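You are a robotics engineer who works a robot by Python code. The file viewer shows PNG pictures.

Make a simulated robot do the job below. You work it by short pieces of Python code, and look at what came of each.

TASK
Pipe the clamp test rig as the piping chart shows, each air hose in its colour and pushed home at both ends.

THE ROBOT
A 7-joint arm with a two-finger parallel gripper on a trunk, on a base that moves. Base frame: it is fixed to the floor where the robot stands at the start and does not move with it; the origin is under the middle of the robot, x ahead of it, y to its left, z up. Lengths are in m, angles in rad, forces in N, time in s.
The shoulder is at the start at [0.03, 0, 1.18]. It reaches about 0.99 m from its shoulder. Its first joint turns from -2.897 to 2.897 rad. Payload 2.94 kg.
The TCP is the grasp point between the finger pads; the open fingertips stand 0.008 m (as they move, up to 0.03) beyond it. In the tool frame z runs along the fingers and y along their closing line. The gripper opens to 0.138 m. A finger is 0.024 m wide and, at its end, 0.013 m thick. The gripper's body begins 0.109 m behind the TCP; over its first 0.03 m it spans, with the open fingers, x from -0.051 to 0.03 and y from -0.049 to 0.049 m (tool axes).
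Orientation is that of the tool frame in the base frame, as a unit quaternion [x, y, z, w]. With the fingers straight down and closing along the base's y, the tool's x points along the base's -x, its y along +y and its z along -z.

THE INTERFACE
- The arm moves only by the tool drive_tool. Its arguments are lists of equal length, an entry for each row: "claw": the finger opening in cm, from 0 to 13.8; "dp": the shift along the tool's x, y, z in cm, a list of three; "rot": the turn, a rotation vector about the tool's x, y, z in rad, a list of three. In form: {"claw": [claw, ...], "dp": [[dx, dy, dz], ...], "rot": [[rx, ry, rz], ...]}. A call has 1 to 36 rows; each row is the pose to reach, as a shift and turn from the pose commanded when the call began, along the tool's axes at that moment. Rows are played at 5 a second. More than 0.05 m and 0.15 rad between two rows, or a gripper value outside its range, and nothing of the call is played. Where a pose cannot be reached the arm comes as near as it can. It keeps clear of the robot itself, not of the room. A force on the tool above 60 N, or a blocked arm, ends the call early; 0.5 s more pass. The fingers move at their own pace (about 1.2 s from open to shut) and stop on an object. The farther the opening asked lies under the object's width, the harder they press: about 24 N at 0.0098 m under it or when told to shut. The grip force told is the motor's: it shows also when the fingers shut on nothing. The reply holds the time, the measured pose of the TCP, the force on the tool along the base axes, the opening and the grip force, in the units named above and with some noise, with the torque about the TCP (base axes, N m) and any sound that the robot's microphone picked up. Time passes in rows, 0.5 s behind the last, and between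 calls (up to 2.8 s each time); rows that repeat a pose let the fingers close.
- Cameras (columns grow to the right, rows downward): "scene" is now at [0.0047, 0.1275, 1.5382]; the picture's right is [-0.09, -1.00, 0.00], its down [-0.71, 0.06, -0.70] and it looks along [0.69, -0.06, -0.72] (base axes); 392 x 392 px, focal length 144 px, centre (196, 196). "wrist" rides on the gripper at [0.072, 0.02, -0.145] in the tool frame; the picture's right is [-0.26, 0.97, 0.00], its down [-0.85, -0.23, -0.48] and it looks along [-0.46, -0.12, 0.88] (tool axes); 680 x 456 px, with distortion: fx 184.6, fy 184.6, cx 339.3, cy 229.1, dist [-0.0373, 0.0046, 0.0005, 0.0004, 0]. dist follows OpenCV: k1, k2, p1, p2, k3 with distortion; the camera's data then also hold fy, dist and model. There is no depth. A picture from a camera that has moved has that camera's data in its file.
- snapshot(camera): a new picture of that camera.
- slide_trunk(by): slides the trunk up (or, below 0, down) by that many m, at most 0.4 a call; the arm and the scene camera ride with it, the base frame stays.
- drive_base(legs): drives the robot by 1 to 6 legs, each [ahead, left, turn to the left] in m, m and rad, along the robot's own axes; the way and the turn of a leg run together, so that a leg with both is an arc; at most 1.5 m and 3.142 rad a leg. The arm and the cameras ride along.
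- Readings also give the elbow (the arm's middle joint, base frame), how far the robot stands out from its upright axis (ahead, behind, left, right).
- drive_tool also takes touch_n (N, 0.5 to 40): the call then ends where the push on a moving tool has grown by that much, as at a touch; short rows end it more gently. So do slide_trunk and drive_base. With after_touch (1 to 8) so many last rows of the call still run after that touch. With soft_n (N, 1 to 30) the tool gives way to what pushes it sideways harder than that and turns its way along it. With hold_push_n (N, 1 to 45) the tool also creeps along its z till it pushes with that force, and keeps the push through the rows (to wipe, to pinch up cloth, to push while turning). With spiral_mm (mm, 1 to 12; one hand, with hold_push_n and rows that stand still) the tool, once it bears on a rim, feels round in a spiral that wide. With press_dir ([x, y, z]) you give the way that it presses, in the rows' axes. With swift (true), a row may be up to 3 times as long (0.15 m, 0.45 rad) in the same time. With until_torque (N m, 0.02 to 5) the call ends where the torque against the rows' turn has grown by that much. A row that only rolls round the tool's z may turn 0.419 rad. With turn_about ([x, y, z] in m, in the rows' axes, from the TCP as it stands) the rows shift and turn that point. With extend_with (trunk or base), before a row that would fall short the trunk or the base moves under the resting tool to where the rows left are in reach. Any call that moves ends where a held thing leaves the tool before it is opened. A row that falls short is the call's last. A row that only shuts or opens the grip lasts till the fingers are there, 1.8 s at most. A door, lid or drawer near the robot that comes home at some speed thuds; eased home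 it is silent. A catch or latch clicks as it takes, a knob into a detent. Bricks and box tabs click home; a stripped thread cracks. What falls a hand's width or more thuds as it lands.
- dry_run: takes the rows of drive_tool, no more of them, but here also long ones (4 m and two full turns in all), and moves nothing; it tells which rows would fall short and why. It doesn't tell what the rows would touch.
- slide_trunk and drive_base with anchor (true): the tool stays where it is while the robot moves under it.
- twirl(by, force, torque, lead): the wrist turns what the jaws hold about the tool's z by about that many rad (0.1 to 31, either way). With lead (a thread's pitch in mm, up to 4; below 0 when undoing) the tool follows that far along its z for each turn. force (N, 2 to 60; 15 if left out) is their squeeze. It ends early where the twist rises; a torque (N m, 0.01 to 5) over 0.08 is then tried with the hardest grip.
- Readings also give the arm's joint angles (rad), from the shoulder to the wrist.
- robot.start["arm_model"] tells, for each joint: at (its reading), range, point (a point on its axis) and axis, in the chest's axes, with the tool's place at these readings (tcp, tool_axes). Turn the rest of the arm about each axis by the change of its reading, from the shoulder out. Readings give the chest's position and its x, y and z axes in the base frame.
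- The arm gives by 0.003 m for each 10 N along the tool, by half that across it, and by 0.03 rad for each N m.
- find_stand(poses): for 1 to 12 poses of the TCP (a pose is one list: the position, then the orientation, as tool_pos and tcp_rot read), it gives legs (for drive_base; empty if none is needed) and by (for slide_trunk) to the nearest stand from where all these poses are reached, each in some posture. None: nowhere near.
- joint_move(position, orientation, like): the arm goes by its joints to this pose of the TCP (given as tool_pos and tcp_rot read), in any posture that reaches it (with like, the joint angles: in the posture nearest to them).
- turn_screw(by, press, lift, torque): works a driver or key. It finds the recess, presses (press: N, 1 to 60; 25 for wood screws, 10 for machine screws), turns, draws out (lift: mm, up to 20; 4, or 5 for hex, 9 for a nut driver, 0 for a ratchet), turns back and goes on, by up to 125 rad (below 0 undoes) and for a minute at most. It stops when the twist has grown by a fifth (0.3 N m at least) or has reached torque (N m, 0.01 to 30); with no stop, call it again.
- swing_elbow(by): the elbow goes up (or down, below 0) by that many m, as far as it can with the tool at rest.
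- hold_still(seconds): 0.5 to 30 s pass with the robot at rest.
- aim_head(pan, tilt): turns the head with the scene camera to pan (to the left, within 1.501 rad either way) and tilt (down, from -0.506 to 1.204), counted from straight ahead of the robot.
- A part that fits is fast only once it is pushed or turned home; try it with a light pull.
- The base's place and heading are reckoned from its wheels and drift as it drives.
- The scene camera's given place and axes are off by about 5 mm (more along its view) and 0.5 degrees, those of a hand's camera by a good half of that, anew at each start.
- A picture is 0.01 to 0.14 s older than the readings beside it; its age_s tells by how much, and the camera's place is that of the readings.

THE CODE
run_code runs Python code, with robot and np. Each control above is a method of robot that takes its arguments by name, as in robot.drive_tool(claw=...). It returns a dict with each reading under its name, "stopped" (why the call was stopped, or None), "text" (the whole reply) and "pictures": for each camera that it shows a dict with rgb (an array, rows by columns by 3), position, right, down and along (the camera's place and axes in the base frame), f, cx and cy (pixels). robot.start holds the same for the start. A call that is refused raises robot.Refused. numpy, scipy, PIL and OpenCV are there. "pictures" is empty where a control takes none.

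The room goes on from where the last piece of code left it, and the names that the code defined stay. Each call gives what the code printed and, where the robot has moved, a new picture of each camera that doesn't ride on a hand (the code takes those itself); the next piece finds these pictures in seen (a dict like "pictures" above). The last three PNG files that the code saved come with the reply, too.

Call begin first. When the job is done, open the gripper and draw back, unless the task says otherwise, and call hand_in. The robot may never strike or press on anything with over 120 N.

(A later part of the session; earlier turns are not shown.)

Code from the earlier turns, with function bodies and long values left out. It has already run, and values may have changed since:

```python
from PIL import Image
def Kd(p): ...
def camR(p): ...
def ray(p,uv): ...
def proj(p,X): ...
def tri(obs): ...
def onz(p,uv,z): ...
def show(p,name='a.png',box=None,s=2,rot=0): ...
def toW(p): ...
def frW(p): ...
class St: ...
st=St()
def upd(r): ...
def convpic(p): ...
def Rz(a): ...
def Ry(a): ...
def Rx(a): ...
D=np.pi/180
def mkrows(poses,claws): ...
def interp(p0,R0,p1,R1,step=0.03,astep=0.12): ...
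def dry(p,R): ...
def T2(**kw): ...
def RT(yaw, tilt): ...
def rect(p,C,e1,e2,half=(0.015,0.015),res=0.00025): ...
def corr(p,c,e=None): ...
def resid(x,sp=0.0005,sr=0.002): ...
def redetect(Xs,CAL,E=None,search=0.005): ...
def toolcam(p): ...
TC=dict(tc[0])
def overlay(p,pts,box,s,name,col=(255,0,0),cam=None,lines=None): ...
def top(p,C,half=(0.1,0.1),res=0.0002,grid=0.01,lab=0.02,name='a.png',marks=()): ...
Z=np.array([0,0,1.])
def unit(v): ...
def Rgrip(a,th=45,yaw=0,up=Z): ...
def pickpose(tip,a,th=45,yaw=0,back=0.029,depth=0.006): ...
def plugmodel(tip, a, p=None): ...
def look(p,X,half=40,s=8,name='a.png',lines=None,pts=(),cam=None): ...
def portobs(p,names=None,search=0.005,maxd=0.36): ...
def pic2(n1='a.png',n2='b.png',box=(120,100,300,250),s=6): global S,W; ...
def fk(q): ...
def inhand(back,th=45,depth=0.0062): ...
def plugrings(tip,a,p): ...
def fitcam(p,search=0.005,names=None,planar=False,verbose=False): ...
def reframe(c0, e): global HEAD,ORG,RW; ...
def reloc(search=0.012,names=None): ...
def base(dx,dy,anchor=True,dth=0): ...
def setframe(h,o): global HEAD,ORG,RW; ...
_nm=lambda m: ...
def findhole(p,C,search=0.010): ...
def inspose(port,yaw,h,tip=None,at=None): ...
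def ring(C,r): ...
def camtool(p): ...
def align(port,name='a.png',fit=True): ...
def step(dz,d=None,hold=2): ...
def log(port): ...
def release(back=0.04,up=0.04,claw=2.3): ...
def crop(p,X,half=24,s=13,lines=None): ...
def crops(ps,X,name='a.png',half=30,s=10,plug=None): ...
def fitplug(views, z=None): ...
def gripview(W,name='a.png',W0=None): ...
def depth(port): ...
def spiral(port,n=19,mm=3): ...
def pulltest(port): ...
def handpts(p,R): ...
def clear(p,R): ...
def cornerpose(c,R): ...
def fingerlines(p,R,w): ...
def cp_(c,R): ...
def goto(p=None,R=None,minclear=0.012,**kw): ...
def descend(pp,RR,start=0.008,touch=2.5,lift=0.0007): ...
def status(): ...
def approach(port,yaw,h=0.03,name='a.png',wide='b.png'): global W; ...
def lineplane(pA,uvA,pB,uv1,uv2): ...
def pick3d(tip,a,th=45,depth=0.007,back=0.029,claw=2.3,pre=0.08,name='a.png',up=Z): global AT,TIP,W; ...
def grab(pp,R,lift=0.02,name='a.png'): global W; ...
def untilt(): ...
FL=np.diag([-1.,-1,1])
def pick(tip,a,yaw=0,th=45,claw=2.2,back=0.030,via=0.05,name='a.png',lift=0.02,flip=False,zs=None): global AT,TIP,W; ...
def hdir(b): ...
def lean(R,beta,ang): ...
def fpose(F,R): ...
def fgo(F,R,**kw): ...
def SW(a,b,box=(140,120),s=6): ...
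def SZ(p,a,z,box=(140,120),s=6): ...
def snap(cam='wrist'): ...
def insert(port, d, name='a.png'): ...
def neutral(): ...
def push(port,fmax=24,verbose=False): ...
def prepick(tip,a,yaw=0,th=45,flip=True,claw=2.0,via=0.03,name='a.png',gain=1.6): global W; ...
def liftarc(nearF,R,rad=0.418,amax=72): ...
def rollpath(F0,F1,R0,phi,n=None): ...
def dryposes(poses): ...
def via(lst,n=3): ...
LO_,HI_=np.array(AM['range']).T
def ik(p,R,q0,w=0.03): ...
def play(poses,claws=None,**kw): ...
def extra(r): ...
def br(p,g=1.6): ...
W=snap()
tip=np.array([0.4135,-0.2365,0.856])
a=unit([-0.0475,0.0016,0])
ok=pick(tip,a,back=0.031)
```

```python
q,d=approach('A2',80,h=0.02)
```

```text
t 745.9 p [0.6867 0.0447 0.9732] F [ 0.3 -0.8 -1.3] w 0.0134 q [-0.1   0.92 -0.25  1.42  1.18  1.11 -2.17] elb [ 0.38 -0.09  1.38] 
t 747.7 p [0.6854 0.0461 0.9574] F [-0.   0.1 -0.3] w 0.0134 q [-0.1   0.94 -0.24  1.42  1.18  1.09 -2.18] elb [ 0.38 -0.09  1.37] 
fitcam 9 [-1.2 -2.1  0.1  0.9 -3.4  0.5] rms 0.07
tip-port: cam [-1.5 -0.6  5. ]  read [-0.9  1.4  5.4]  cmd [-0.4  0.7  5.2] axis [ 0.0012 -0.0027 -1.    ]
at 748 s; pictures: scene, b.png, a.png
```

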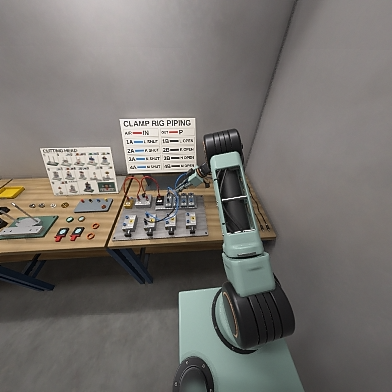

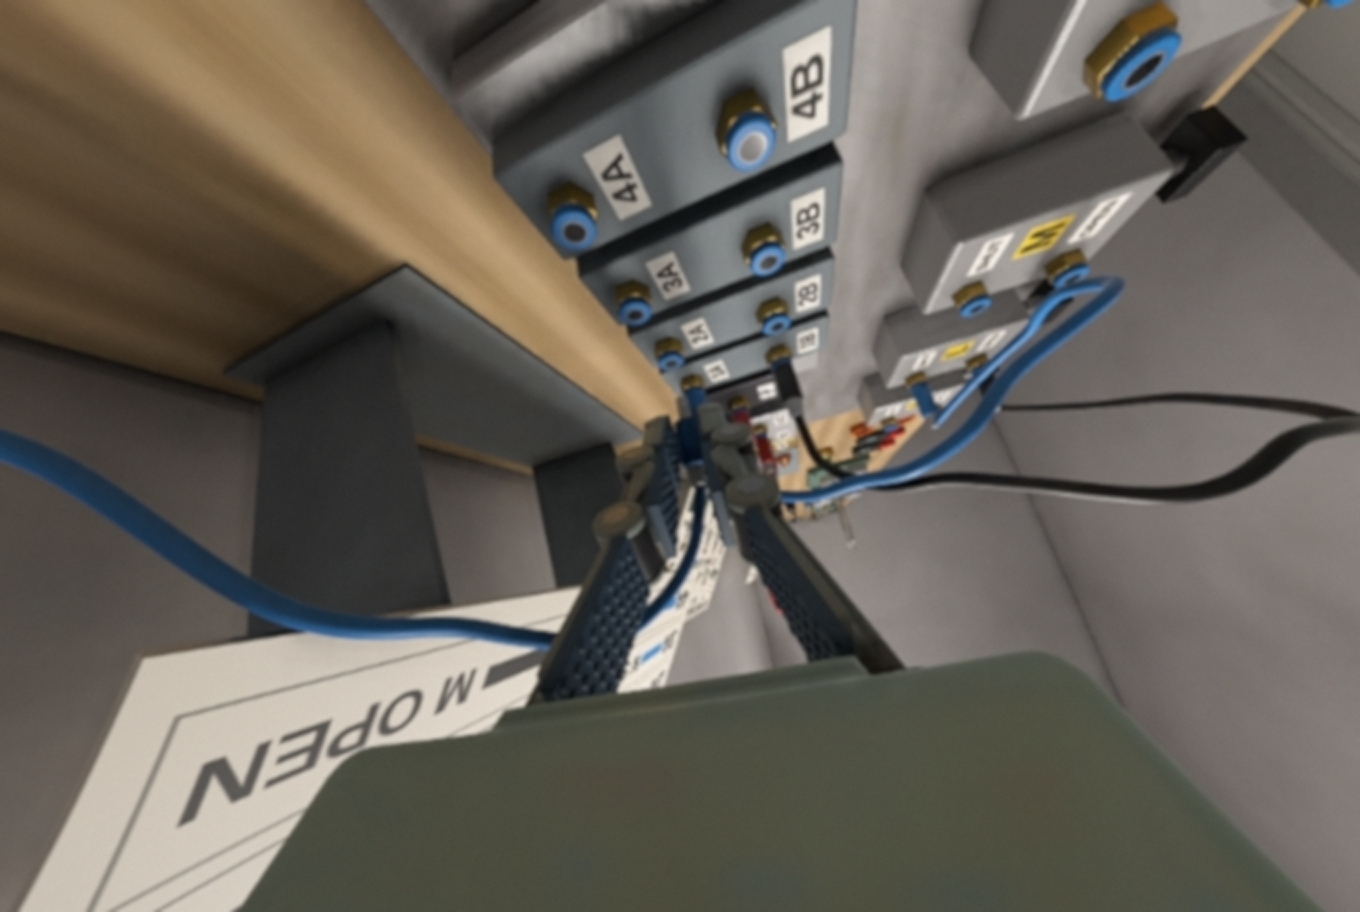

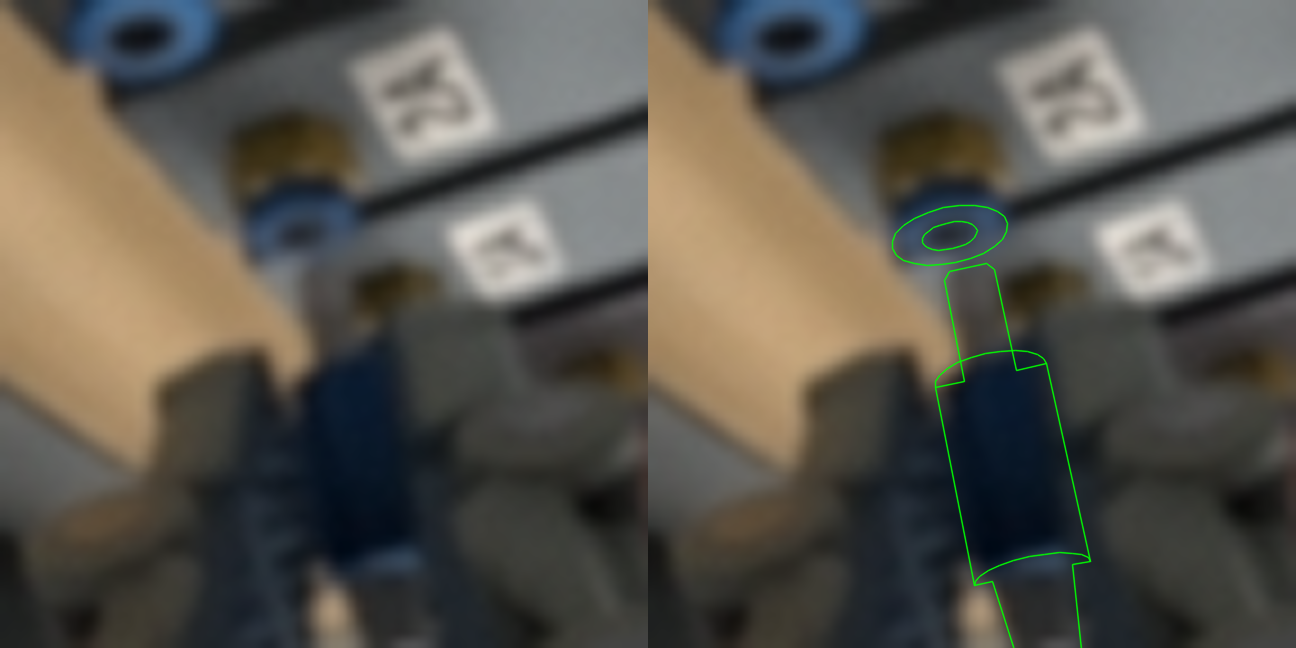

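```python
ok=insert('A2',d,name='c.png')
if ok:
    release(0.06,0.04)
    goto([0.66,-0.08,1.06],RT(70,30),hold=2); status()
    pic2()
```

```text
try 0 0
1:-0 -1:-1 -2:1 -4:3 -5:5 -7:5 -8:5 -10:4 -11:6 -13:8 -14:10 -16:12 -17:13 -19:15 -20:15['heard: snap']
 cmd [  0.    0.  -20.5] read [  1.5   0.9 -13.7] F [-0.7  0.  14.7] T [ 0.27 -0.02  0.03] w 0.0134 ['heard: snap']
 cmd [  0.    0.  -10.1] read [  1.6   2.1 -15. ] F [ 3.4  3.5 -4.9] T [-0.05 -0.13 -0.07] w 0.0134 []
HELD
fitcam 8 [-0.4 -2.8 -1.5  1.3 -1.6 -0.3] rms 0.11
tip-port: cam [ -0.1  -0.2 -15. ]  read [  1.6   2.1 -15. ]  cmd [  0.    0.  -13.1] axis [ 0.0046 -0.0026 -1.    ]
RESULT A2 ok
t 768.8 p [ 0.678  -0.0138  0.9833] F [-1.  -0.9 -0.7] w 0.0229 q [-0.02  0.89 -0.27  1.44  1.13  1.18 -2.22] elb [ 0.37 -0.11  1.38] 
t 770.2 p [ 0.6595 -0.0815  1.0606] F [-0.5 -0.8  0.6] w 0.0229 q [-0.16  0.66 -0.48  1.52  0.92  1.14 -1.91] elb [ 0.32 -0.09  1.45]
at 770 s; pictures: scene, c.png, a.png, b.png
```

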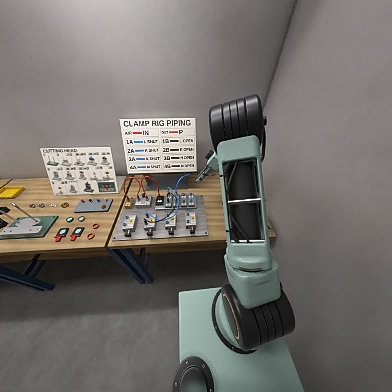

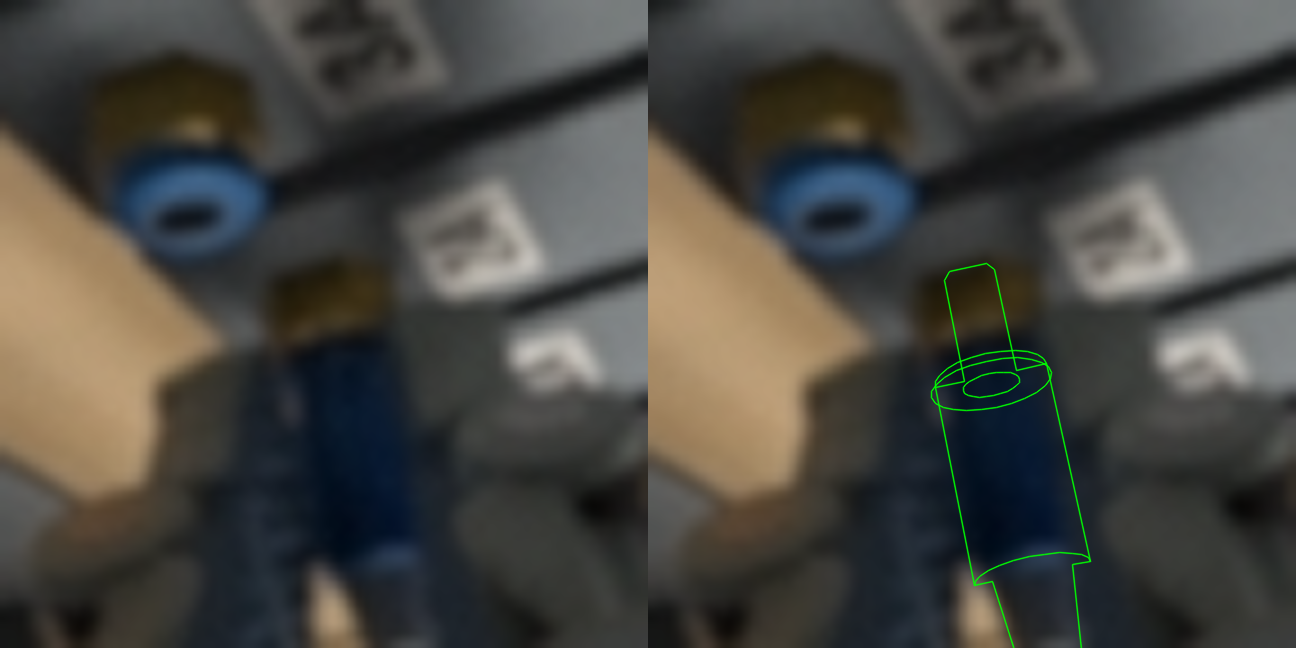

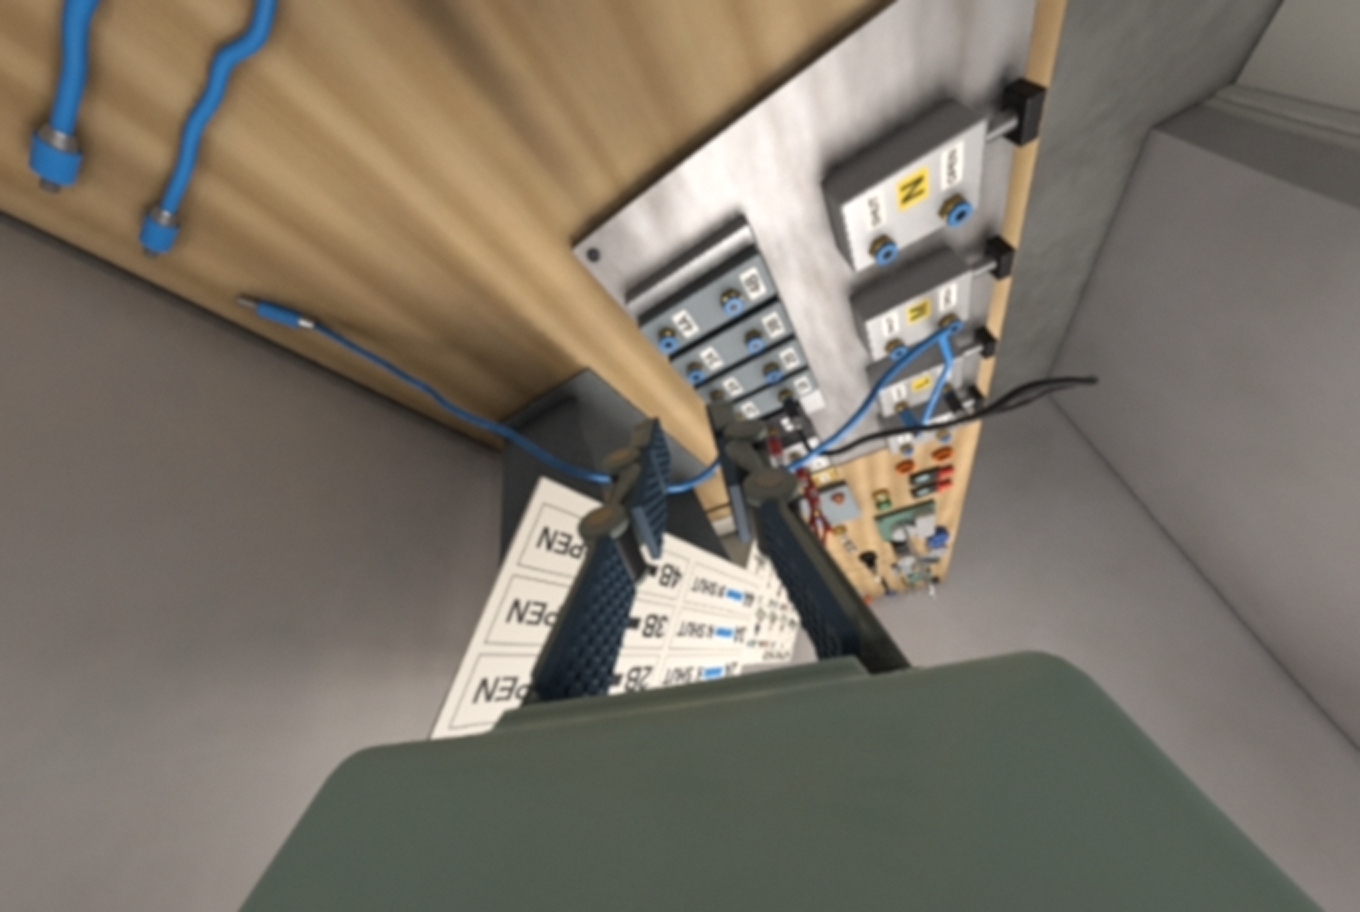

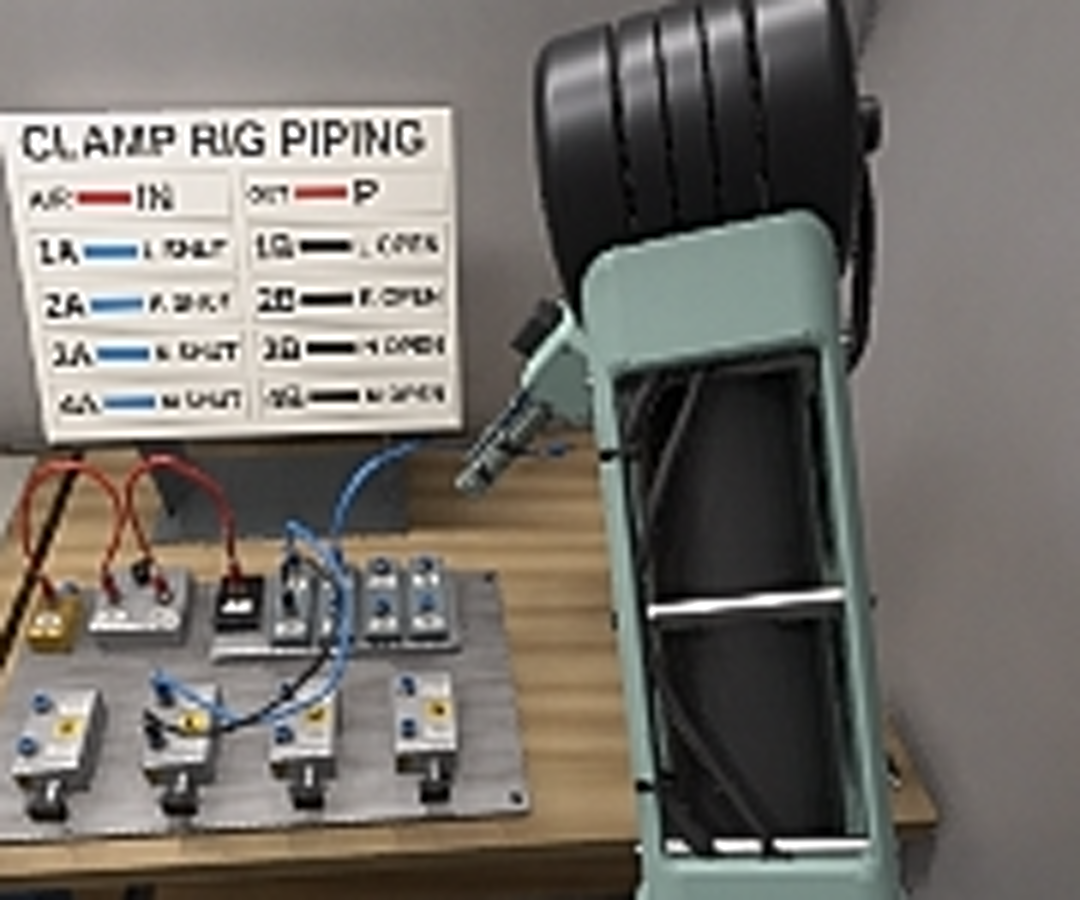

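```python
tip,a=fitplug([(W,(119,149.8),(157.3,161.8))],z=0.856)
for yw in (0,15,30,45,60):
    for th in (45,60):
        for fl in (False,True):
            pp,RR=pickpose(tip,a,th=th,yaw=yw,back=0.03,depth=0.0065)
            if fl: RR=RR@FL
            print(yw,th,fl,pp,clear(pp,RR))
```

```text
len 0.04601823905297219
tip [ 0.9365 -0.2356  0.856 ] a [ 0.3532 -0.9356  0.    ] pitch -0.0 yaw -69.3
0 45 False [ 0.9215 -0.1958  0.879 ] {'chart': np.float64(0.001), 'wall': np.float64(0.258), 'reach': np.float64(0.796)}
0 45 True [ 0.9215 -0.1958  0.879 ] {'chart': np.float64(0.001), 'wall': np.float64(0.258), 'reach': np.float64(0.796)}
0 60 False [ 0.9243 -0.2033  0.8812] {'chart': np.float64(0.012), 'wall': np.float64(0.247), 'reach': np.float64(0.808)}
0 60 True [ 0.9243 -0.2033  0.8812] {'chart': np.float64(0.012), 'wall': np.float64(0.254), 'reach': np.float64(0.808)}
15 45 False [ 0.9186 -0.1973  0.879 ] {'chart': np.float64(0.001), 'wall': np.float64(0.254), 'reach': np.float64(0.746)}
15 45 True [ 0.9186 -0.1973  0.879 ] {'chart': np.float64(0.001), 'wall': np.float64(0.254), 'reach': np.float64(0.746)}
15 60 False [ 0.9233 -0.2039  0.8812] {'chart': np.float64(0.001), 'wall': np.float64(0.241), 'reach': np.float64(0.775)}
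15 60 True [ 0.9233 -0.2039  0.8812] {'chart': np.float64(0.001), 'wall': np.float64(0.251), 'reach': np.float64(0.775)}
30 45 False [ 0.9162 -0.1996  0.879 ] {'chart': np.float64(0.003), 'wall': np.float64(0.253), 'reach': np.float64(0.705)}
30 45 True [ 0.9162 -0.1996  0.879 ] {'chart': np.float64(0.004), 'wall': np.float64(0.253), 'reach': np.float64(0.705)}
30 60 False [ 0.9225 -0.2047  0.8812] {'chart': np.float64(0.002), 'wall': np.float64(0.238), 'reach': np.float64(0.748)}
30 60 True [ 0.9225 -0.2047  0.8812] {'chart': np.float64(0.003), 'wall': np.float64(0.249), 'reach': np.float64(0.748)}
45 45 False [ 0.9145 -0.2023  0.879 ] {'chart': np.float64(0.009), 'wall': np.float64(0.254), 'reach': np.float64(0.676)}
45 45 True [ 0.9145 -0.2023  0.879 ] {'chart': np.float64(0.009), 'wall': np.float64(0.254), 'reach': np.float64(0.676)}
45 60 False [ 0.9219 -0.2057  0.8812] {'chart': np.float64(0.012), 'wall': np.float64(0.238), 'reach': np.float64(0.73)}
45 60 True [ 0.9219 -0.2057  0.8812] {'chart': np.float64(0.012), 'wall': np.float64(0.24), 'reach': np.float64(0.73)}
60 45 False [ 0.9136 -0.2055  0.879 ] {'chart': np.float64(0.058), 'wall': np.float64(0.24), 'reach': np.float64(0.664)}
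60 45 True [ 0.9136 -0.2055  0.879 ] {'chart': np.float64(0.059), 'wall': np.float64(0.238), 'reach': np.float64(0.664)}
60 60 False [ 0.9215 -0.2068  0.8812] {'chart': np.float64(0.045), 'wall': np.float64(0.232), 'reach': np.float64(0.722)}
60 60 True [ 0.9215 -0.2068  0.8812] {'chart': np.float64(0.045), 'wall': np.float64(0.232), 'reach': np.float64(0.722)}
at 770 s; pictures: none, as the robot has not moved
```

```python
print('rear edge',onz(W,(0,106),0.85),onz(W,(245,224),0.85))
pp,RR=pickpose(tip,a,th=45,yaw=53,back=0.027,depth=0.0065); print(pp,clear(pp,RR))
poses=[(np.array([0.66,-0.18,1.08]),RT(110,0)),(np.array([0.74,-0.2,1.03]),RT(160,-35)),(pp+Z*0.06,RR),(pp,RR)]
print(dryposes(poses))
print(robot.start['arm_model'] if False else LO_,HI_)
```

```text
rear edge [ 0.9689 -0.3341  0.85  ] [0.9832 0.0104 0.85  ]
[ 0.915  -0.2068  0.879 ] {'chart': np.float64(0.037), 'wall': np.float64(0.246), 'reach': np.float64(0.669)}
every row is in reach
[-2.8623 -1.4661 -2.5656  0.0349 -2.8623 -2.0071 -3.002 ] [2.8623 2.0595 2.5656 2.5656 2.8623 2.0071 3.002 ]
at 770 s; pictures: scene
```

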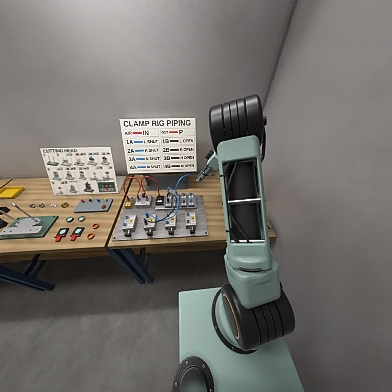

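```python
goto(poses[0][0],poses[0][1],claw=4.8); status()
goto(poses[1][0],poses[1][1]); status()
goto(pp+np.array([-0.04,0,0.08]),RR); goto(pp+Z*0.04,RR,step=0.02,hold=3); status()
W=snap(); crops([br(W,1.5)],tip-a*0.024,half=45,s=9,plug=(tip,a)); show(br(W,1.3),'b.png')
```

```text
t 772.2 p [ 0.6611 -0.1802  1.0792] F [-0.7  0.2  0.6] w 0.0477 q [-0.22  0.74 -0.58  1.24  0.41  1.27 -2.28] elb [ 0.33 -0.08  1.43] 
t 774.5 p [ 0.74   -0.1998  1.0297] F [-0.1 -0.7  0.8] w 0.0477 q [-0.16  0.64 -0.31  1.67 -0.01  0.27 -2.81] elb [ 0.31 -0.09  1.45] 
t 777.3 p [ 0.9149 -0.2062  0.9194] F [-0.2 -0.1 -0.1] w 0.0477 q [-0.03  1.22 -0.2   0.95 -0.18  0.23 -2.65] elb [ 0.42 -0.11  1.27]
at 777 s; pictures: scene, a.png, b.png
```

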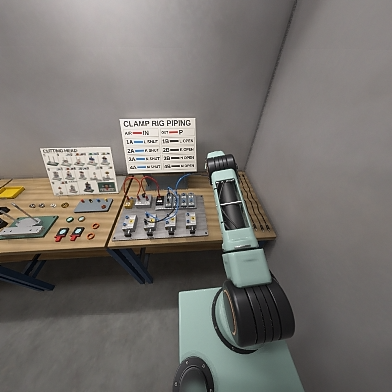

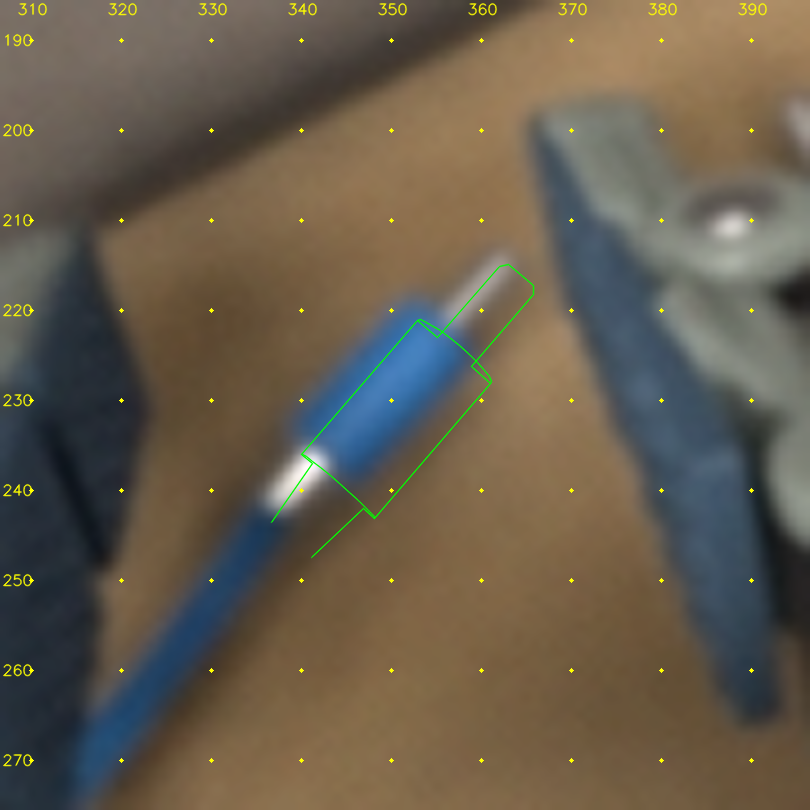

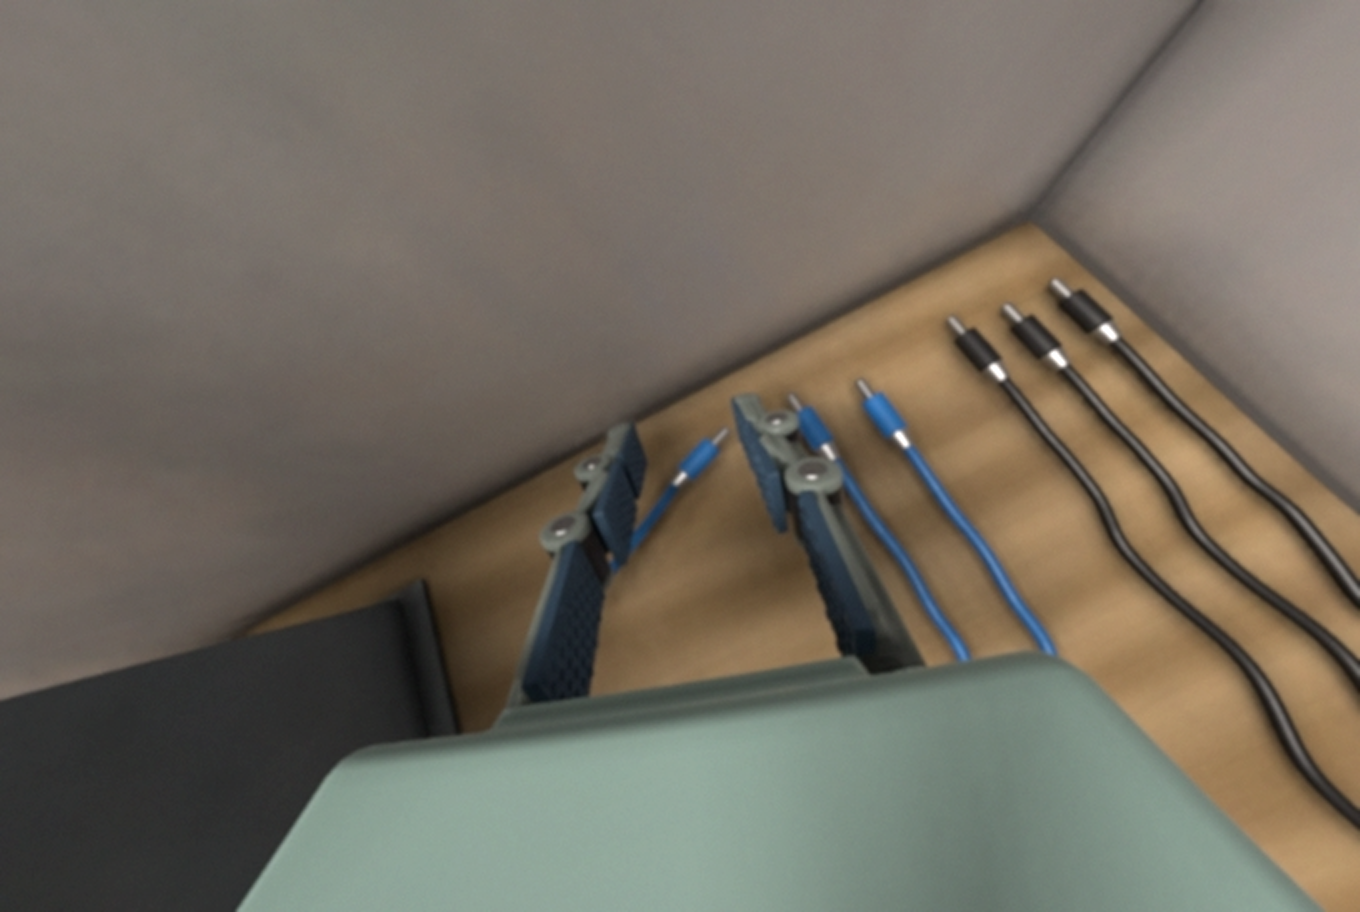

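```python
tip,a=fitplug([(W,(362.8,214.3),(337.2,242.5))],z=0.856)
yw=-16-np.arctan2(a[1],a[0])/D
pp,RR=pickpose(tip,a,th=45,yaw=yw,back=0.027,depth=0.0065); print(pp,clear(pp,RR))
goto(pp+Z*0.012,RR,step=0.012,hold=1)
r=goto(pp+Z*0.0015,RR,step=0.002,touch_n=2.5); print(r['stopped']); status()
ims=[]
TIP,AT=inhand(0.027,depth=0.005)
for c in (None,3.0,2.0,0):
    if c is not None: goto(claw=c,hold=3)
    print(st.w,st.F.round(1)); ims.append(look(br(snap(),1.4),TIP-AT*0.022,name=None,cam=TC,s=5,half=36))
Image.fromarray(np.hstack(ims)).save('a.png')
```

```text
len 0.046656057456507506
tip [ 0.9397 -0.2354  0.856 ] a [ 0.3331 -0.9429  0.    ] pitch -0.0 yaw -70.5
[ 0.9186 -0.2065  0.879 ] {'chart': np.float64(0.036), 'wall': np.float64(0.246), 'reach': np.float64(0.673)}
None
t 779.8 p [ 0.9188 -0.2067  0.8805] F [-0.7  0.2  0.5] w 0.0477 q [-0.02  1.31 -0.2   0.87 -0.2   0.21 -2.64] elb [ 0.43 -0.11  1.24] 
0.0477 [-0.7  0.2  0.5]
0.0296 [ 0.4  0.4 -0.2]
0.0196 [-0.4 -0.4 -0.4]
0.0125 [-0.4  0.1  0.3]
at 784 s; pictures: scene, a.png
```

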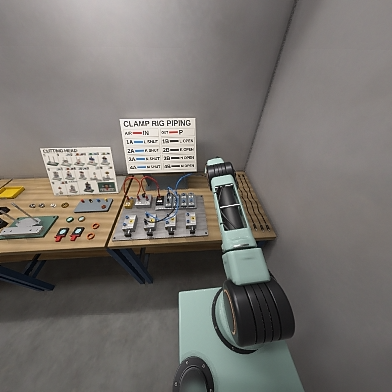

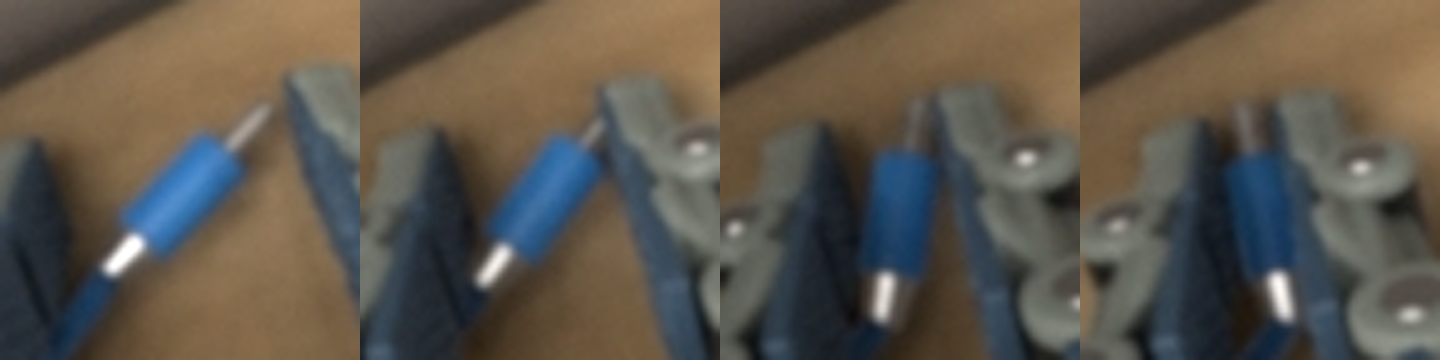

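```python
goto(claw=2.0,hold=3); W=br(snap(),1.4)
crops([W],st.p+st.R@(TIP-AT*0.022),half=32,s=12); status()
```

```text
t 784.8 p [ 0.9189 -0.2063  0.8807] F [ 0.1  0.2 -1.2] w 0.02 q [-0.02  1.31 -0.2   0.87 -0.2   0.21 -2.64] elb [ 0.43 -0.11  1.24]
at 785 s; pictures: scene, a.png
```

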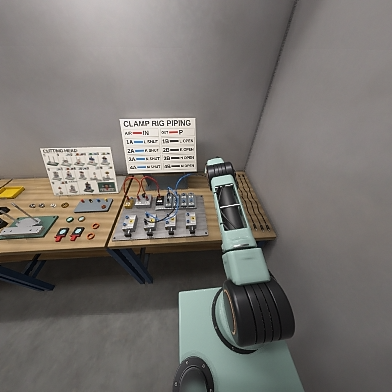

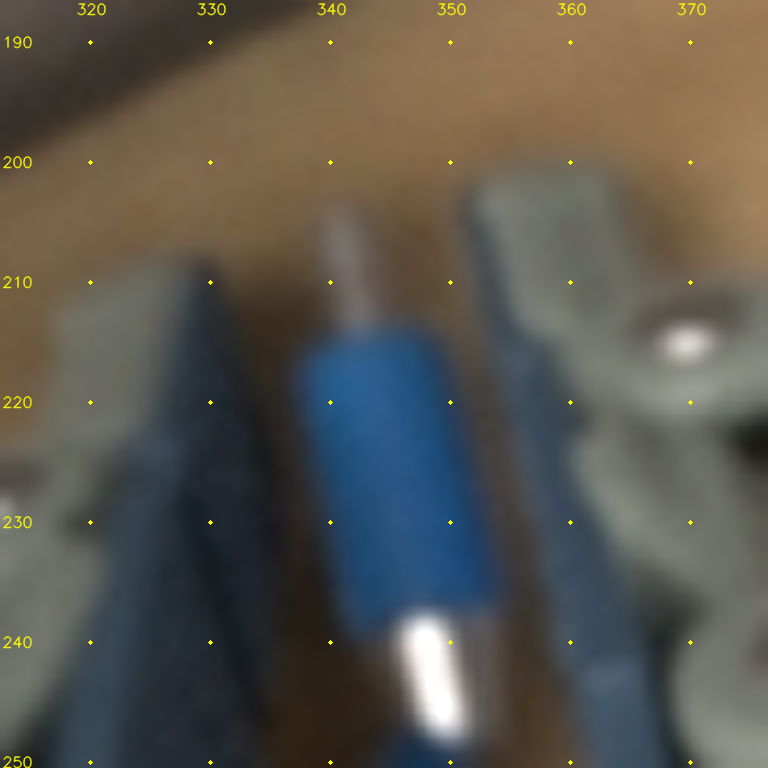

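```python
tip,a=fitplug([(W,(341.3,203.6),(350.0,248.3))],z=0.856)
ok=pick(tip,a,yaw=-16-np.arctan2(a[1],a[0])/D,back=0.0315,claw=2.0,via=0.008); print(ok)
```

```text
len 0.047882619025107306
tip [ 0.9521 -0.2155  0.856 ] a [ 0.9576 -0.2881  0.    ] pitch -0.0 yaw -16.7
pick [ 0.9099 -0.203   0.879 ] {'chart': np.float64(0.038), 'wall': np.float64(0.25), 'reach': np.float64(0.664)}
touch dz 0.0006
t 791.4 p [ 0.9094 -0.2033  0.8992] F [ 0.9 -0.1  0.4] w 0.013 q [-0.03  1.24 -0.2   0.97 -0.21  0.19 -2.62] elb [ 0.42 -0.11  1.27] 
True
at 791 s; pictures: scene, a.png
```

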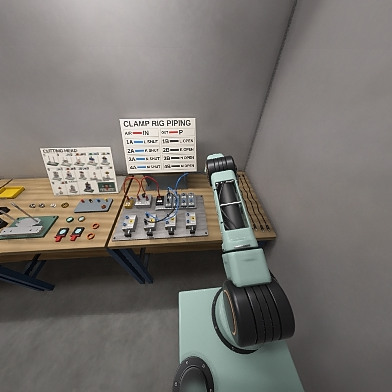

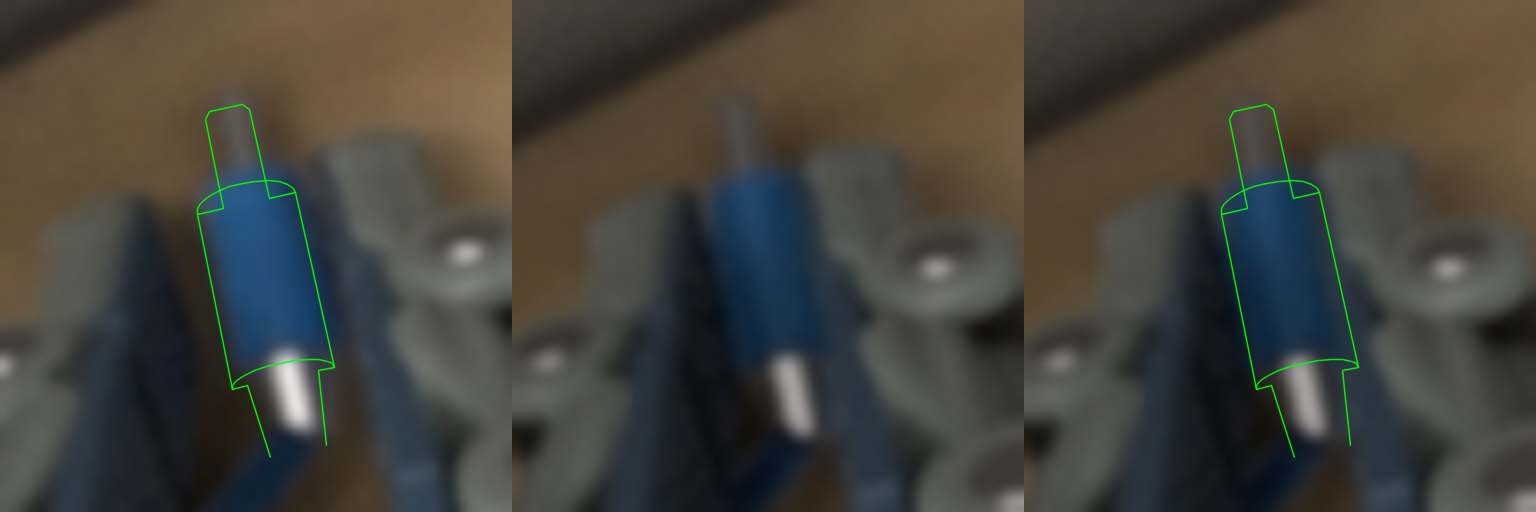

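```python
TIP,AT=inhand(0.0325,depth=0.0061)
way=[([0.84,-0.235,0.94],RT(155,-45)),([0.72,-0.24,1.03],RT(125,-30)),([0.60,-0.18,1.12],RT(80,-5)),([0.54,-0.03,1.17],RT(45,10)),([0.52,0.15,1.16],RT(25,20)),([0.52,0.30,1.08],RT(12,42))]
print(dryposes(via(way)))
for F,R in way[:4]: fgo(F,R)
pic2()
```

```text
every row is in reach
t 792.9 p [ 0.8412 -0.2354  0.9634] F [ 0.3 -0.9 -0.5] w 0.013 q [-0.16  0.99 -0.39  1.34 -0.18  0.14 -2.47] elb [ 0.39 -0.07  1.35] 
t 794.9 p [ 0.725  -0.247   1.0526] F [ 0.9 -1.   0.2] w 0.013 q [-0.3   0.76 -0.55  1.4  -0.05  0.72 -2.2 ] elb [ 0.33 -0.05  1.42] 
t 797.3 p [ 0.5951 -0.1978  1.1352] F [-0.  -0.6  0. ] w 0.013 q [-0.31  0.53 -0.62  1.44  0.22  1.26 -1.7 ] elb [ 0.27 -0.07  1.48] 
t 799.6 p [ 0.5272 -0.0439  1.1811] F [ 0.3 -0.7  0.1] w 0.013 q [-0.69  0.17 -0.68  1.78  0.26  1.12 -0.86] elb [ 0.15 -0.07  1.53]
at 800 s; pictures: scene, a.png, b.png
```

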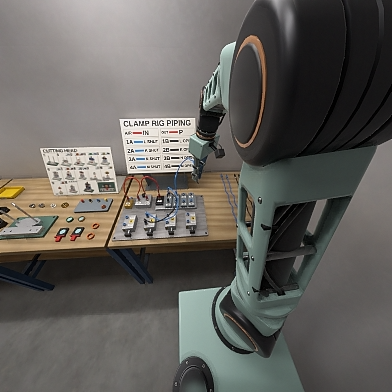

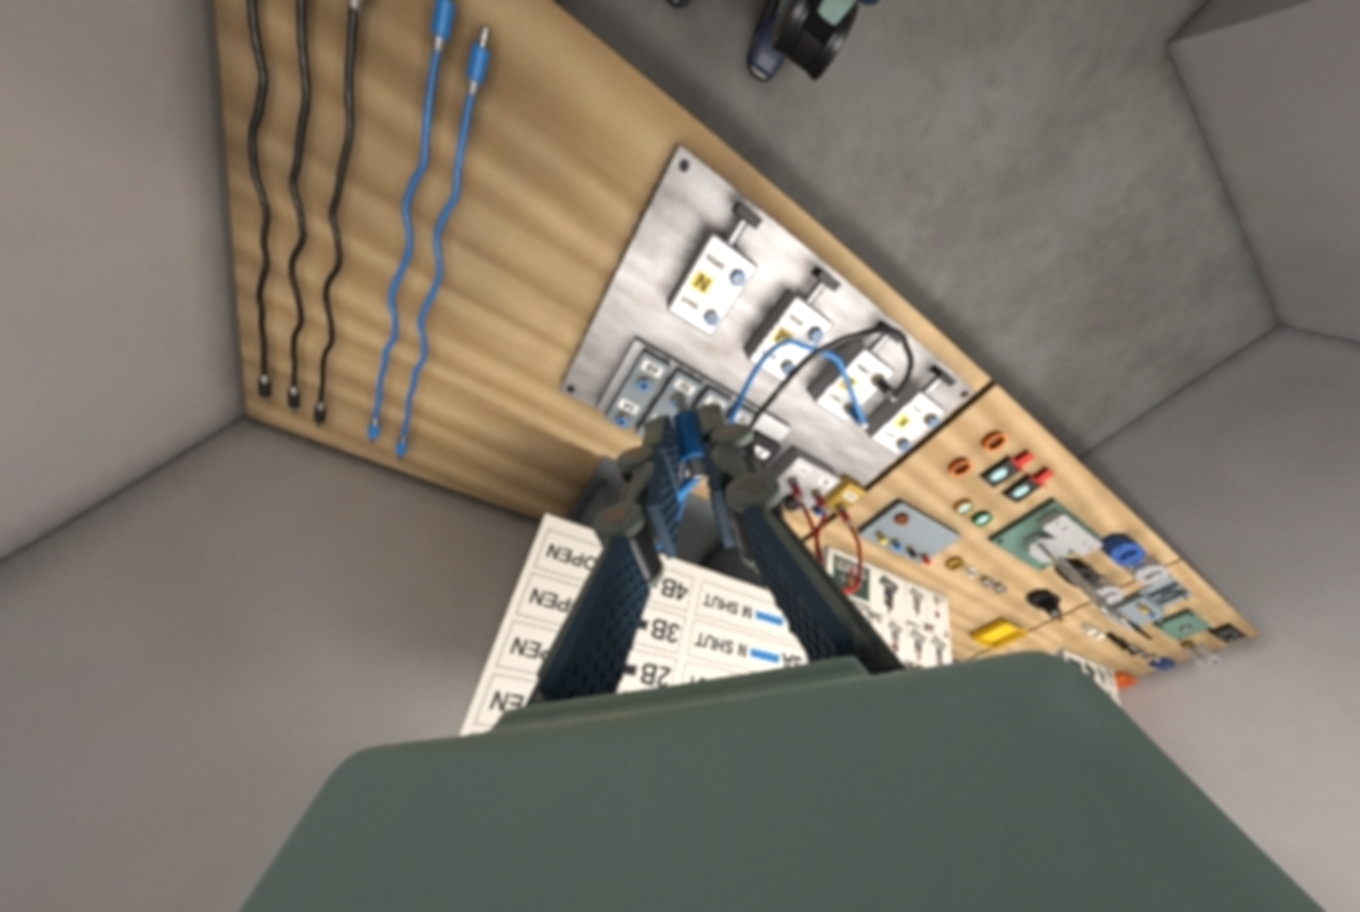

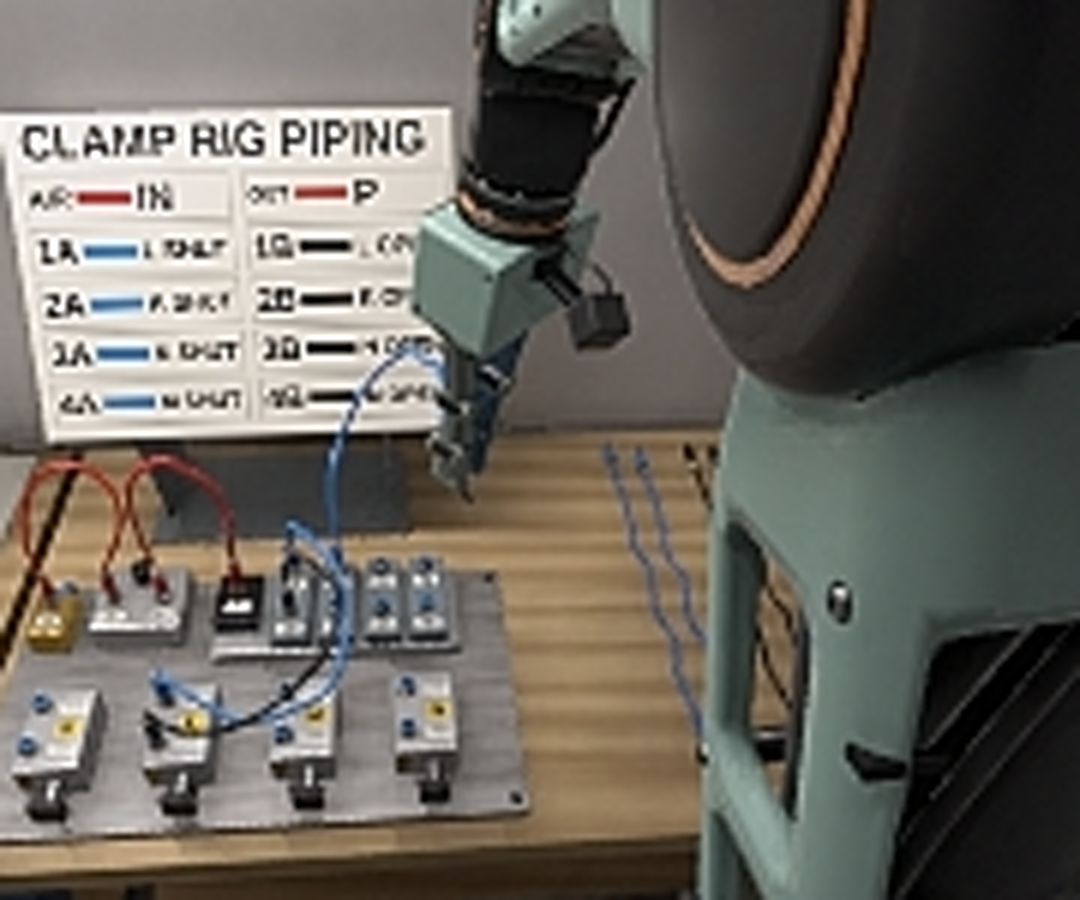

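```python
base(-0.09,0.03,anchor=True)
for F,R in way[4:]: fgo(F,R)
fgo([0.53,0.325,1.03],RT(10,45),hold=3)
p=reloc(0.012); p=reloc(0.005)
pic2()
```

```text
[] chest [-0.0491 -0.0848  1.1805]
t 802.1 p [ 0.5265 -0.0442  1.18  ] F [ 0.7 -0.8  1. ] w 0.013 q [-0.5   0.44 -0.68  1.45  0.44  1.25 -1.03] elb [ 0.14 -0.02  1.5 ] 
t 804.5 p [0.5011 0.1397 1.1692] F [ 0.1 -0.7  0.1] w 0.013 q [-0.97  0.35 -0.72  1.65  0.35  0.89 -0.3 ] elb [0.08 0.03 1.51] 
t 806.7 p [0.4988 0.296  1.0795] F [0.7 0.4 0.4] w 0.013 q [-1.47  0.66 -0.91  1.81  0.37  0.26  0.31] elb [0.03 0.15 1.45] 
t 807.9 p [0.5075 0.3205 1.0271] F [-0.3  0.3  0.1] w 0.013 q [-1.46  0.83 -0.87  1.76  0.43  0.17  0.4 ] elb [0.04 0.19 1.41] 
fitcam 3 [-1.2 -0.1  1.4 -0.3 -0.9 -0.7] rms 0.05
fitcam 3 [-0.  -0.1  1.4  0.  -0.8 -0. ] rms 0.08
at 808 s; pictures: scene, a.png, b.png
```

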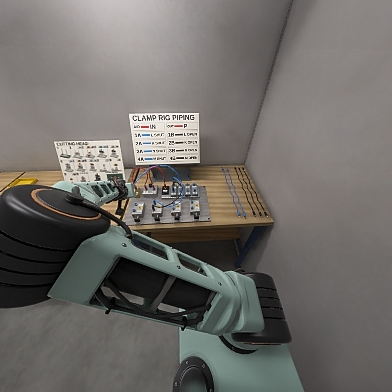

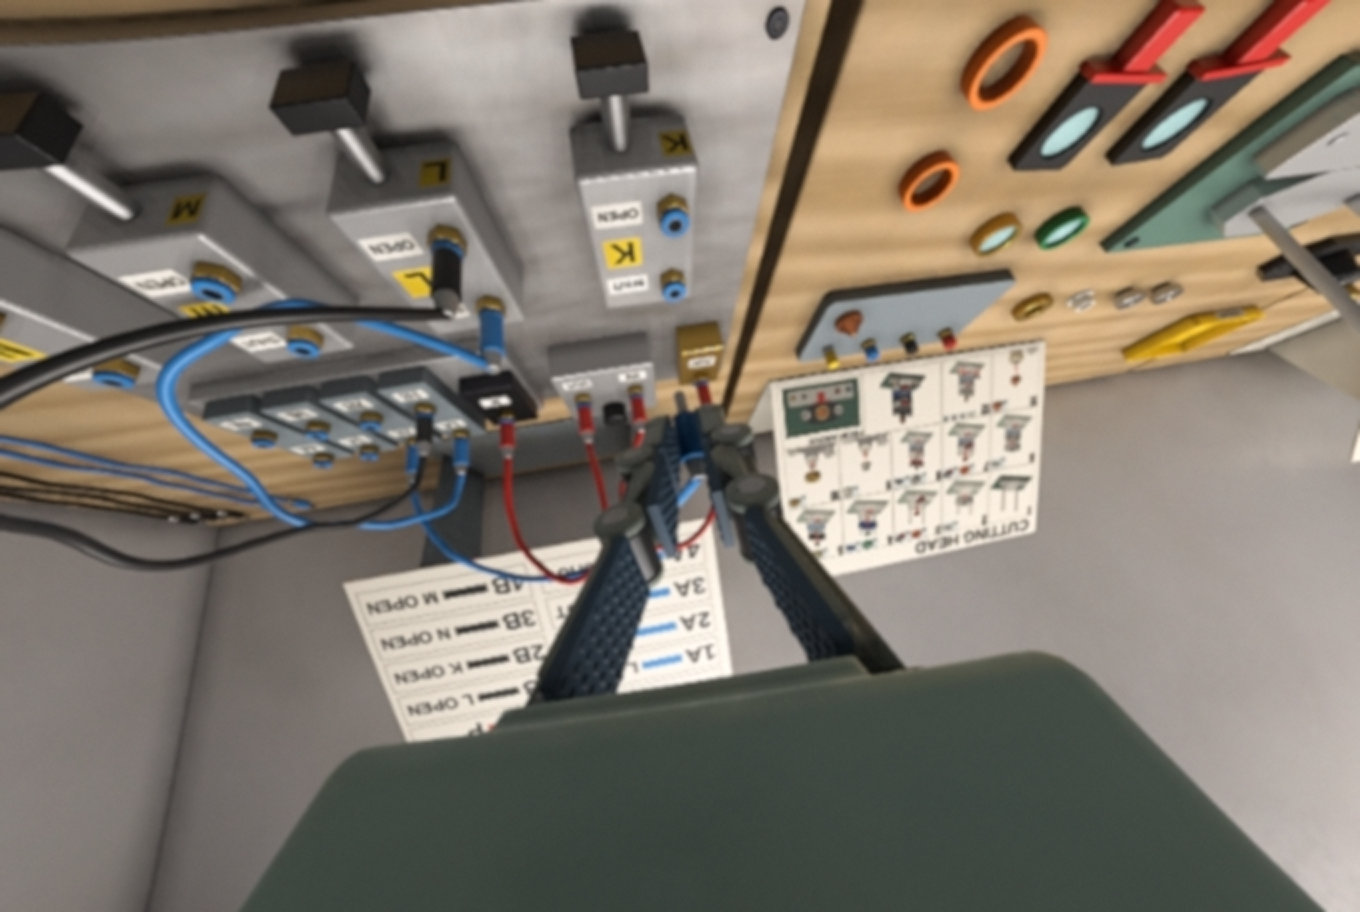

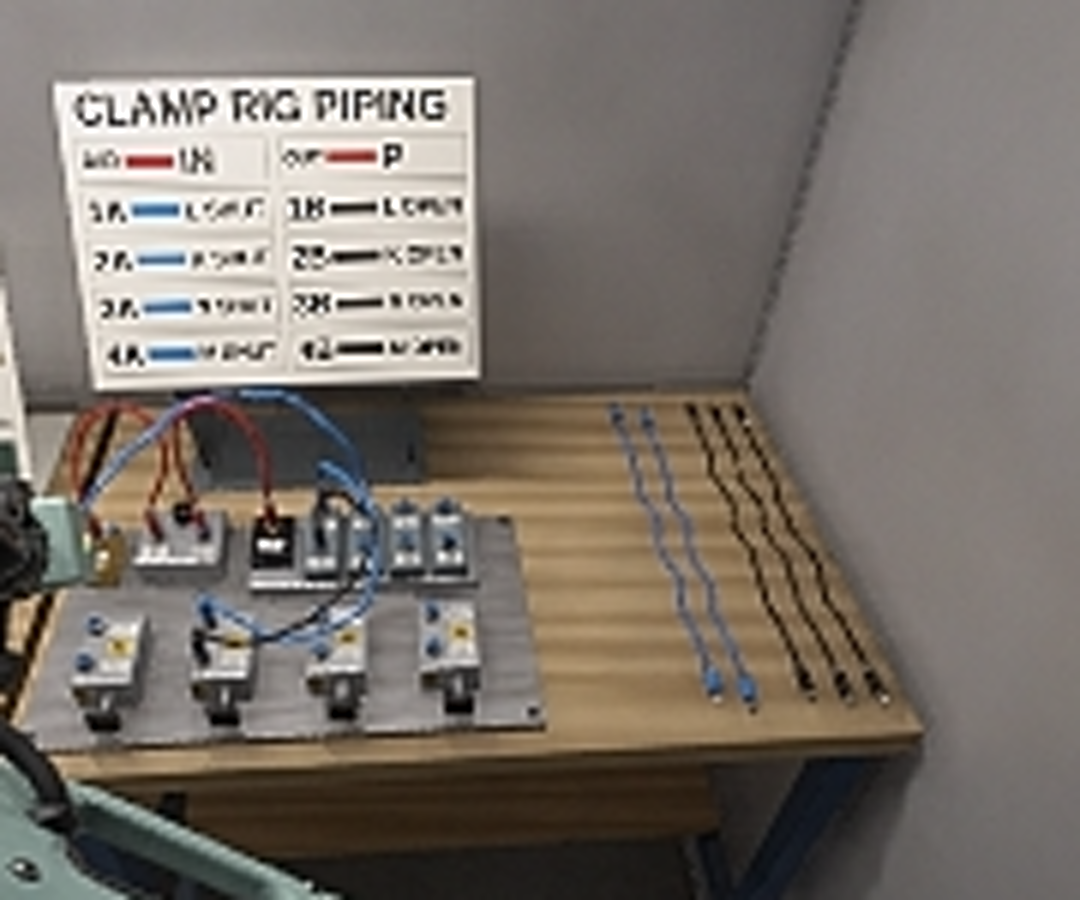

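```python
q,d=approach('KS',10,wide=None)
```

```text
t 809.1 p [0.51   0.3289 0.9901] F [-0.8  0.   0.5] w 0.013 q [-1.42  0.91 -0.82  1.73  0.45  0.12  0.42] elb [0.05 0.2  1.38] 
t 810.4 p [0.5113 0.3311 0.9649] F [-0.6 -0.3 -1.1] w 0.013 q [-1.4   0.95 -0.78  1.73  0.47  0.07  0.43] elb [0.06 0.21 1.37] 
fitcam 2 [-1.2  0.3  0.6 -1.9 -0.2  0.3] rms 0.05
tip-port: cam [-0.2 -0.2  6. ]  read [-0.2  0.7  6. ]  cmd [-0.1  0.4  5.5] axis [ 0.0027 -0.0024 -1.    ]
at 810 s; pictures: scene, a.png
```

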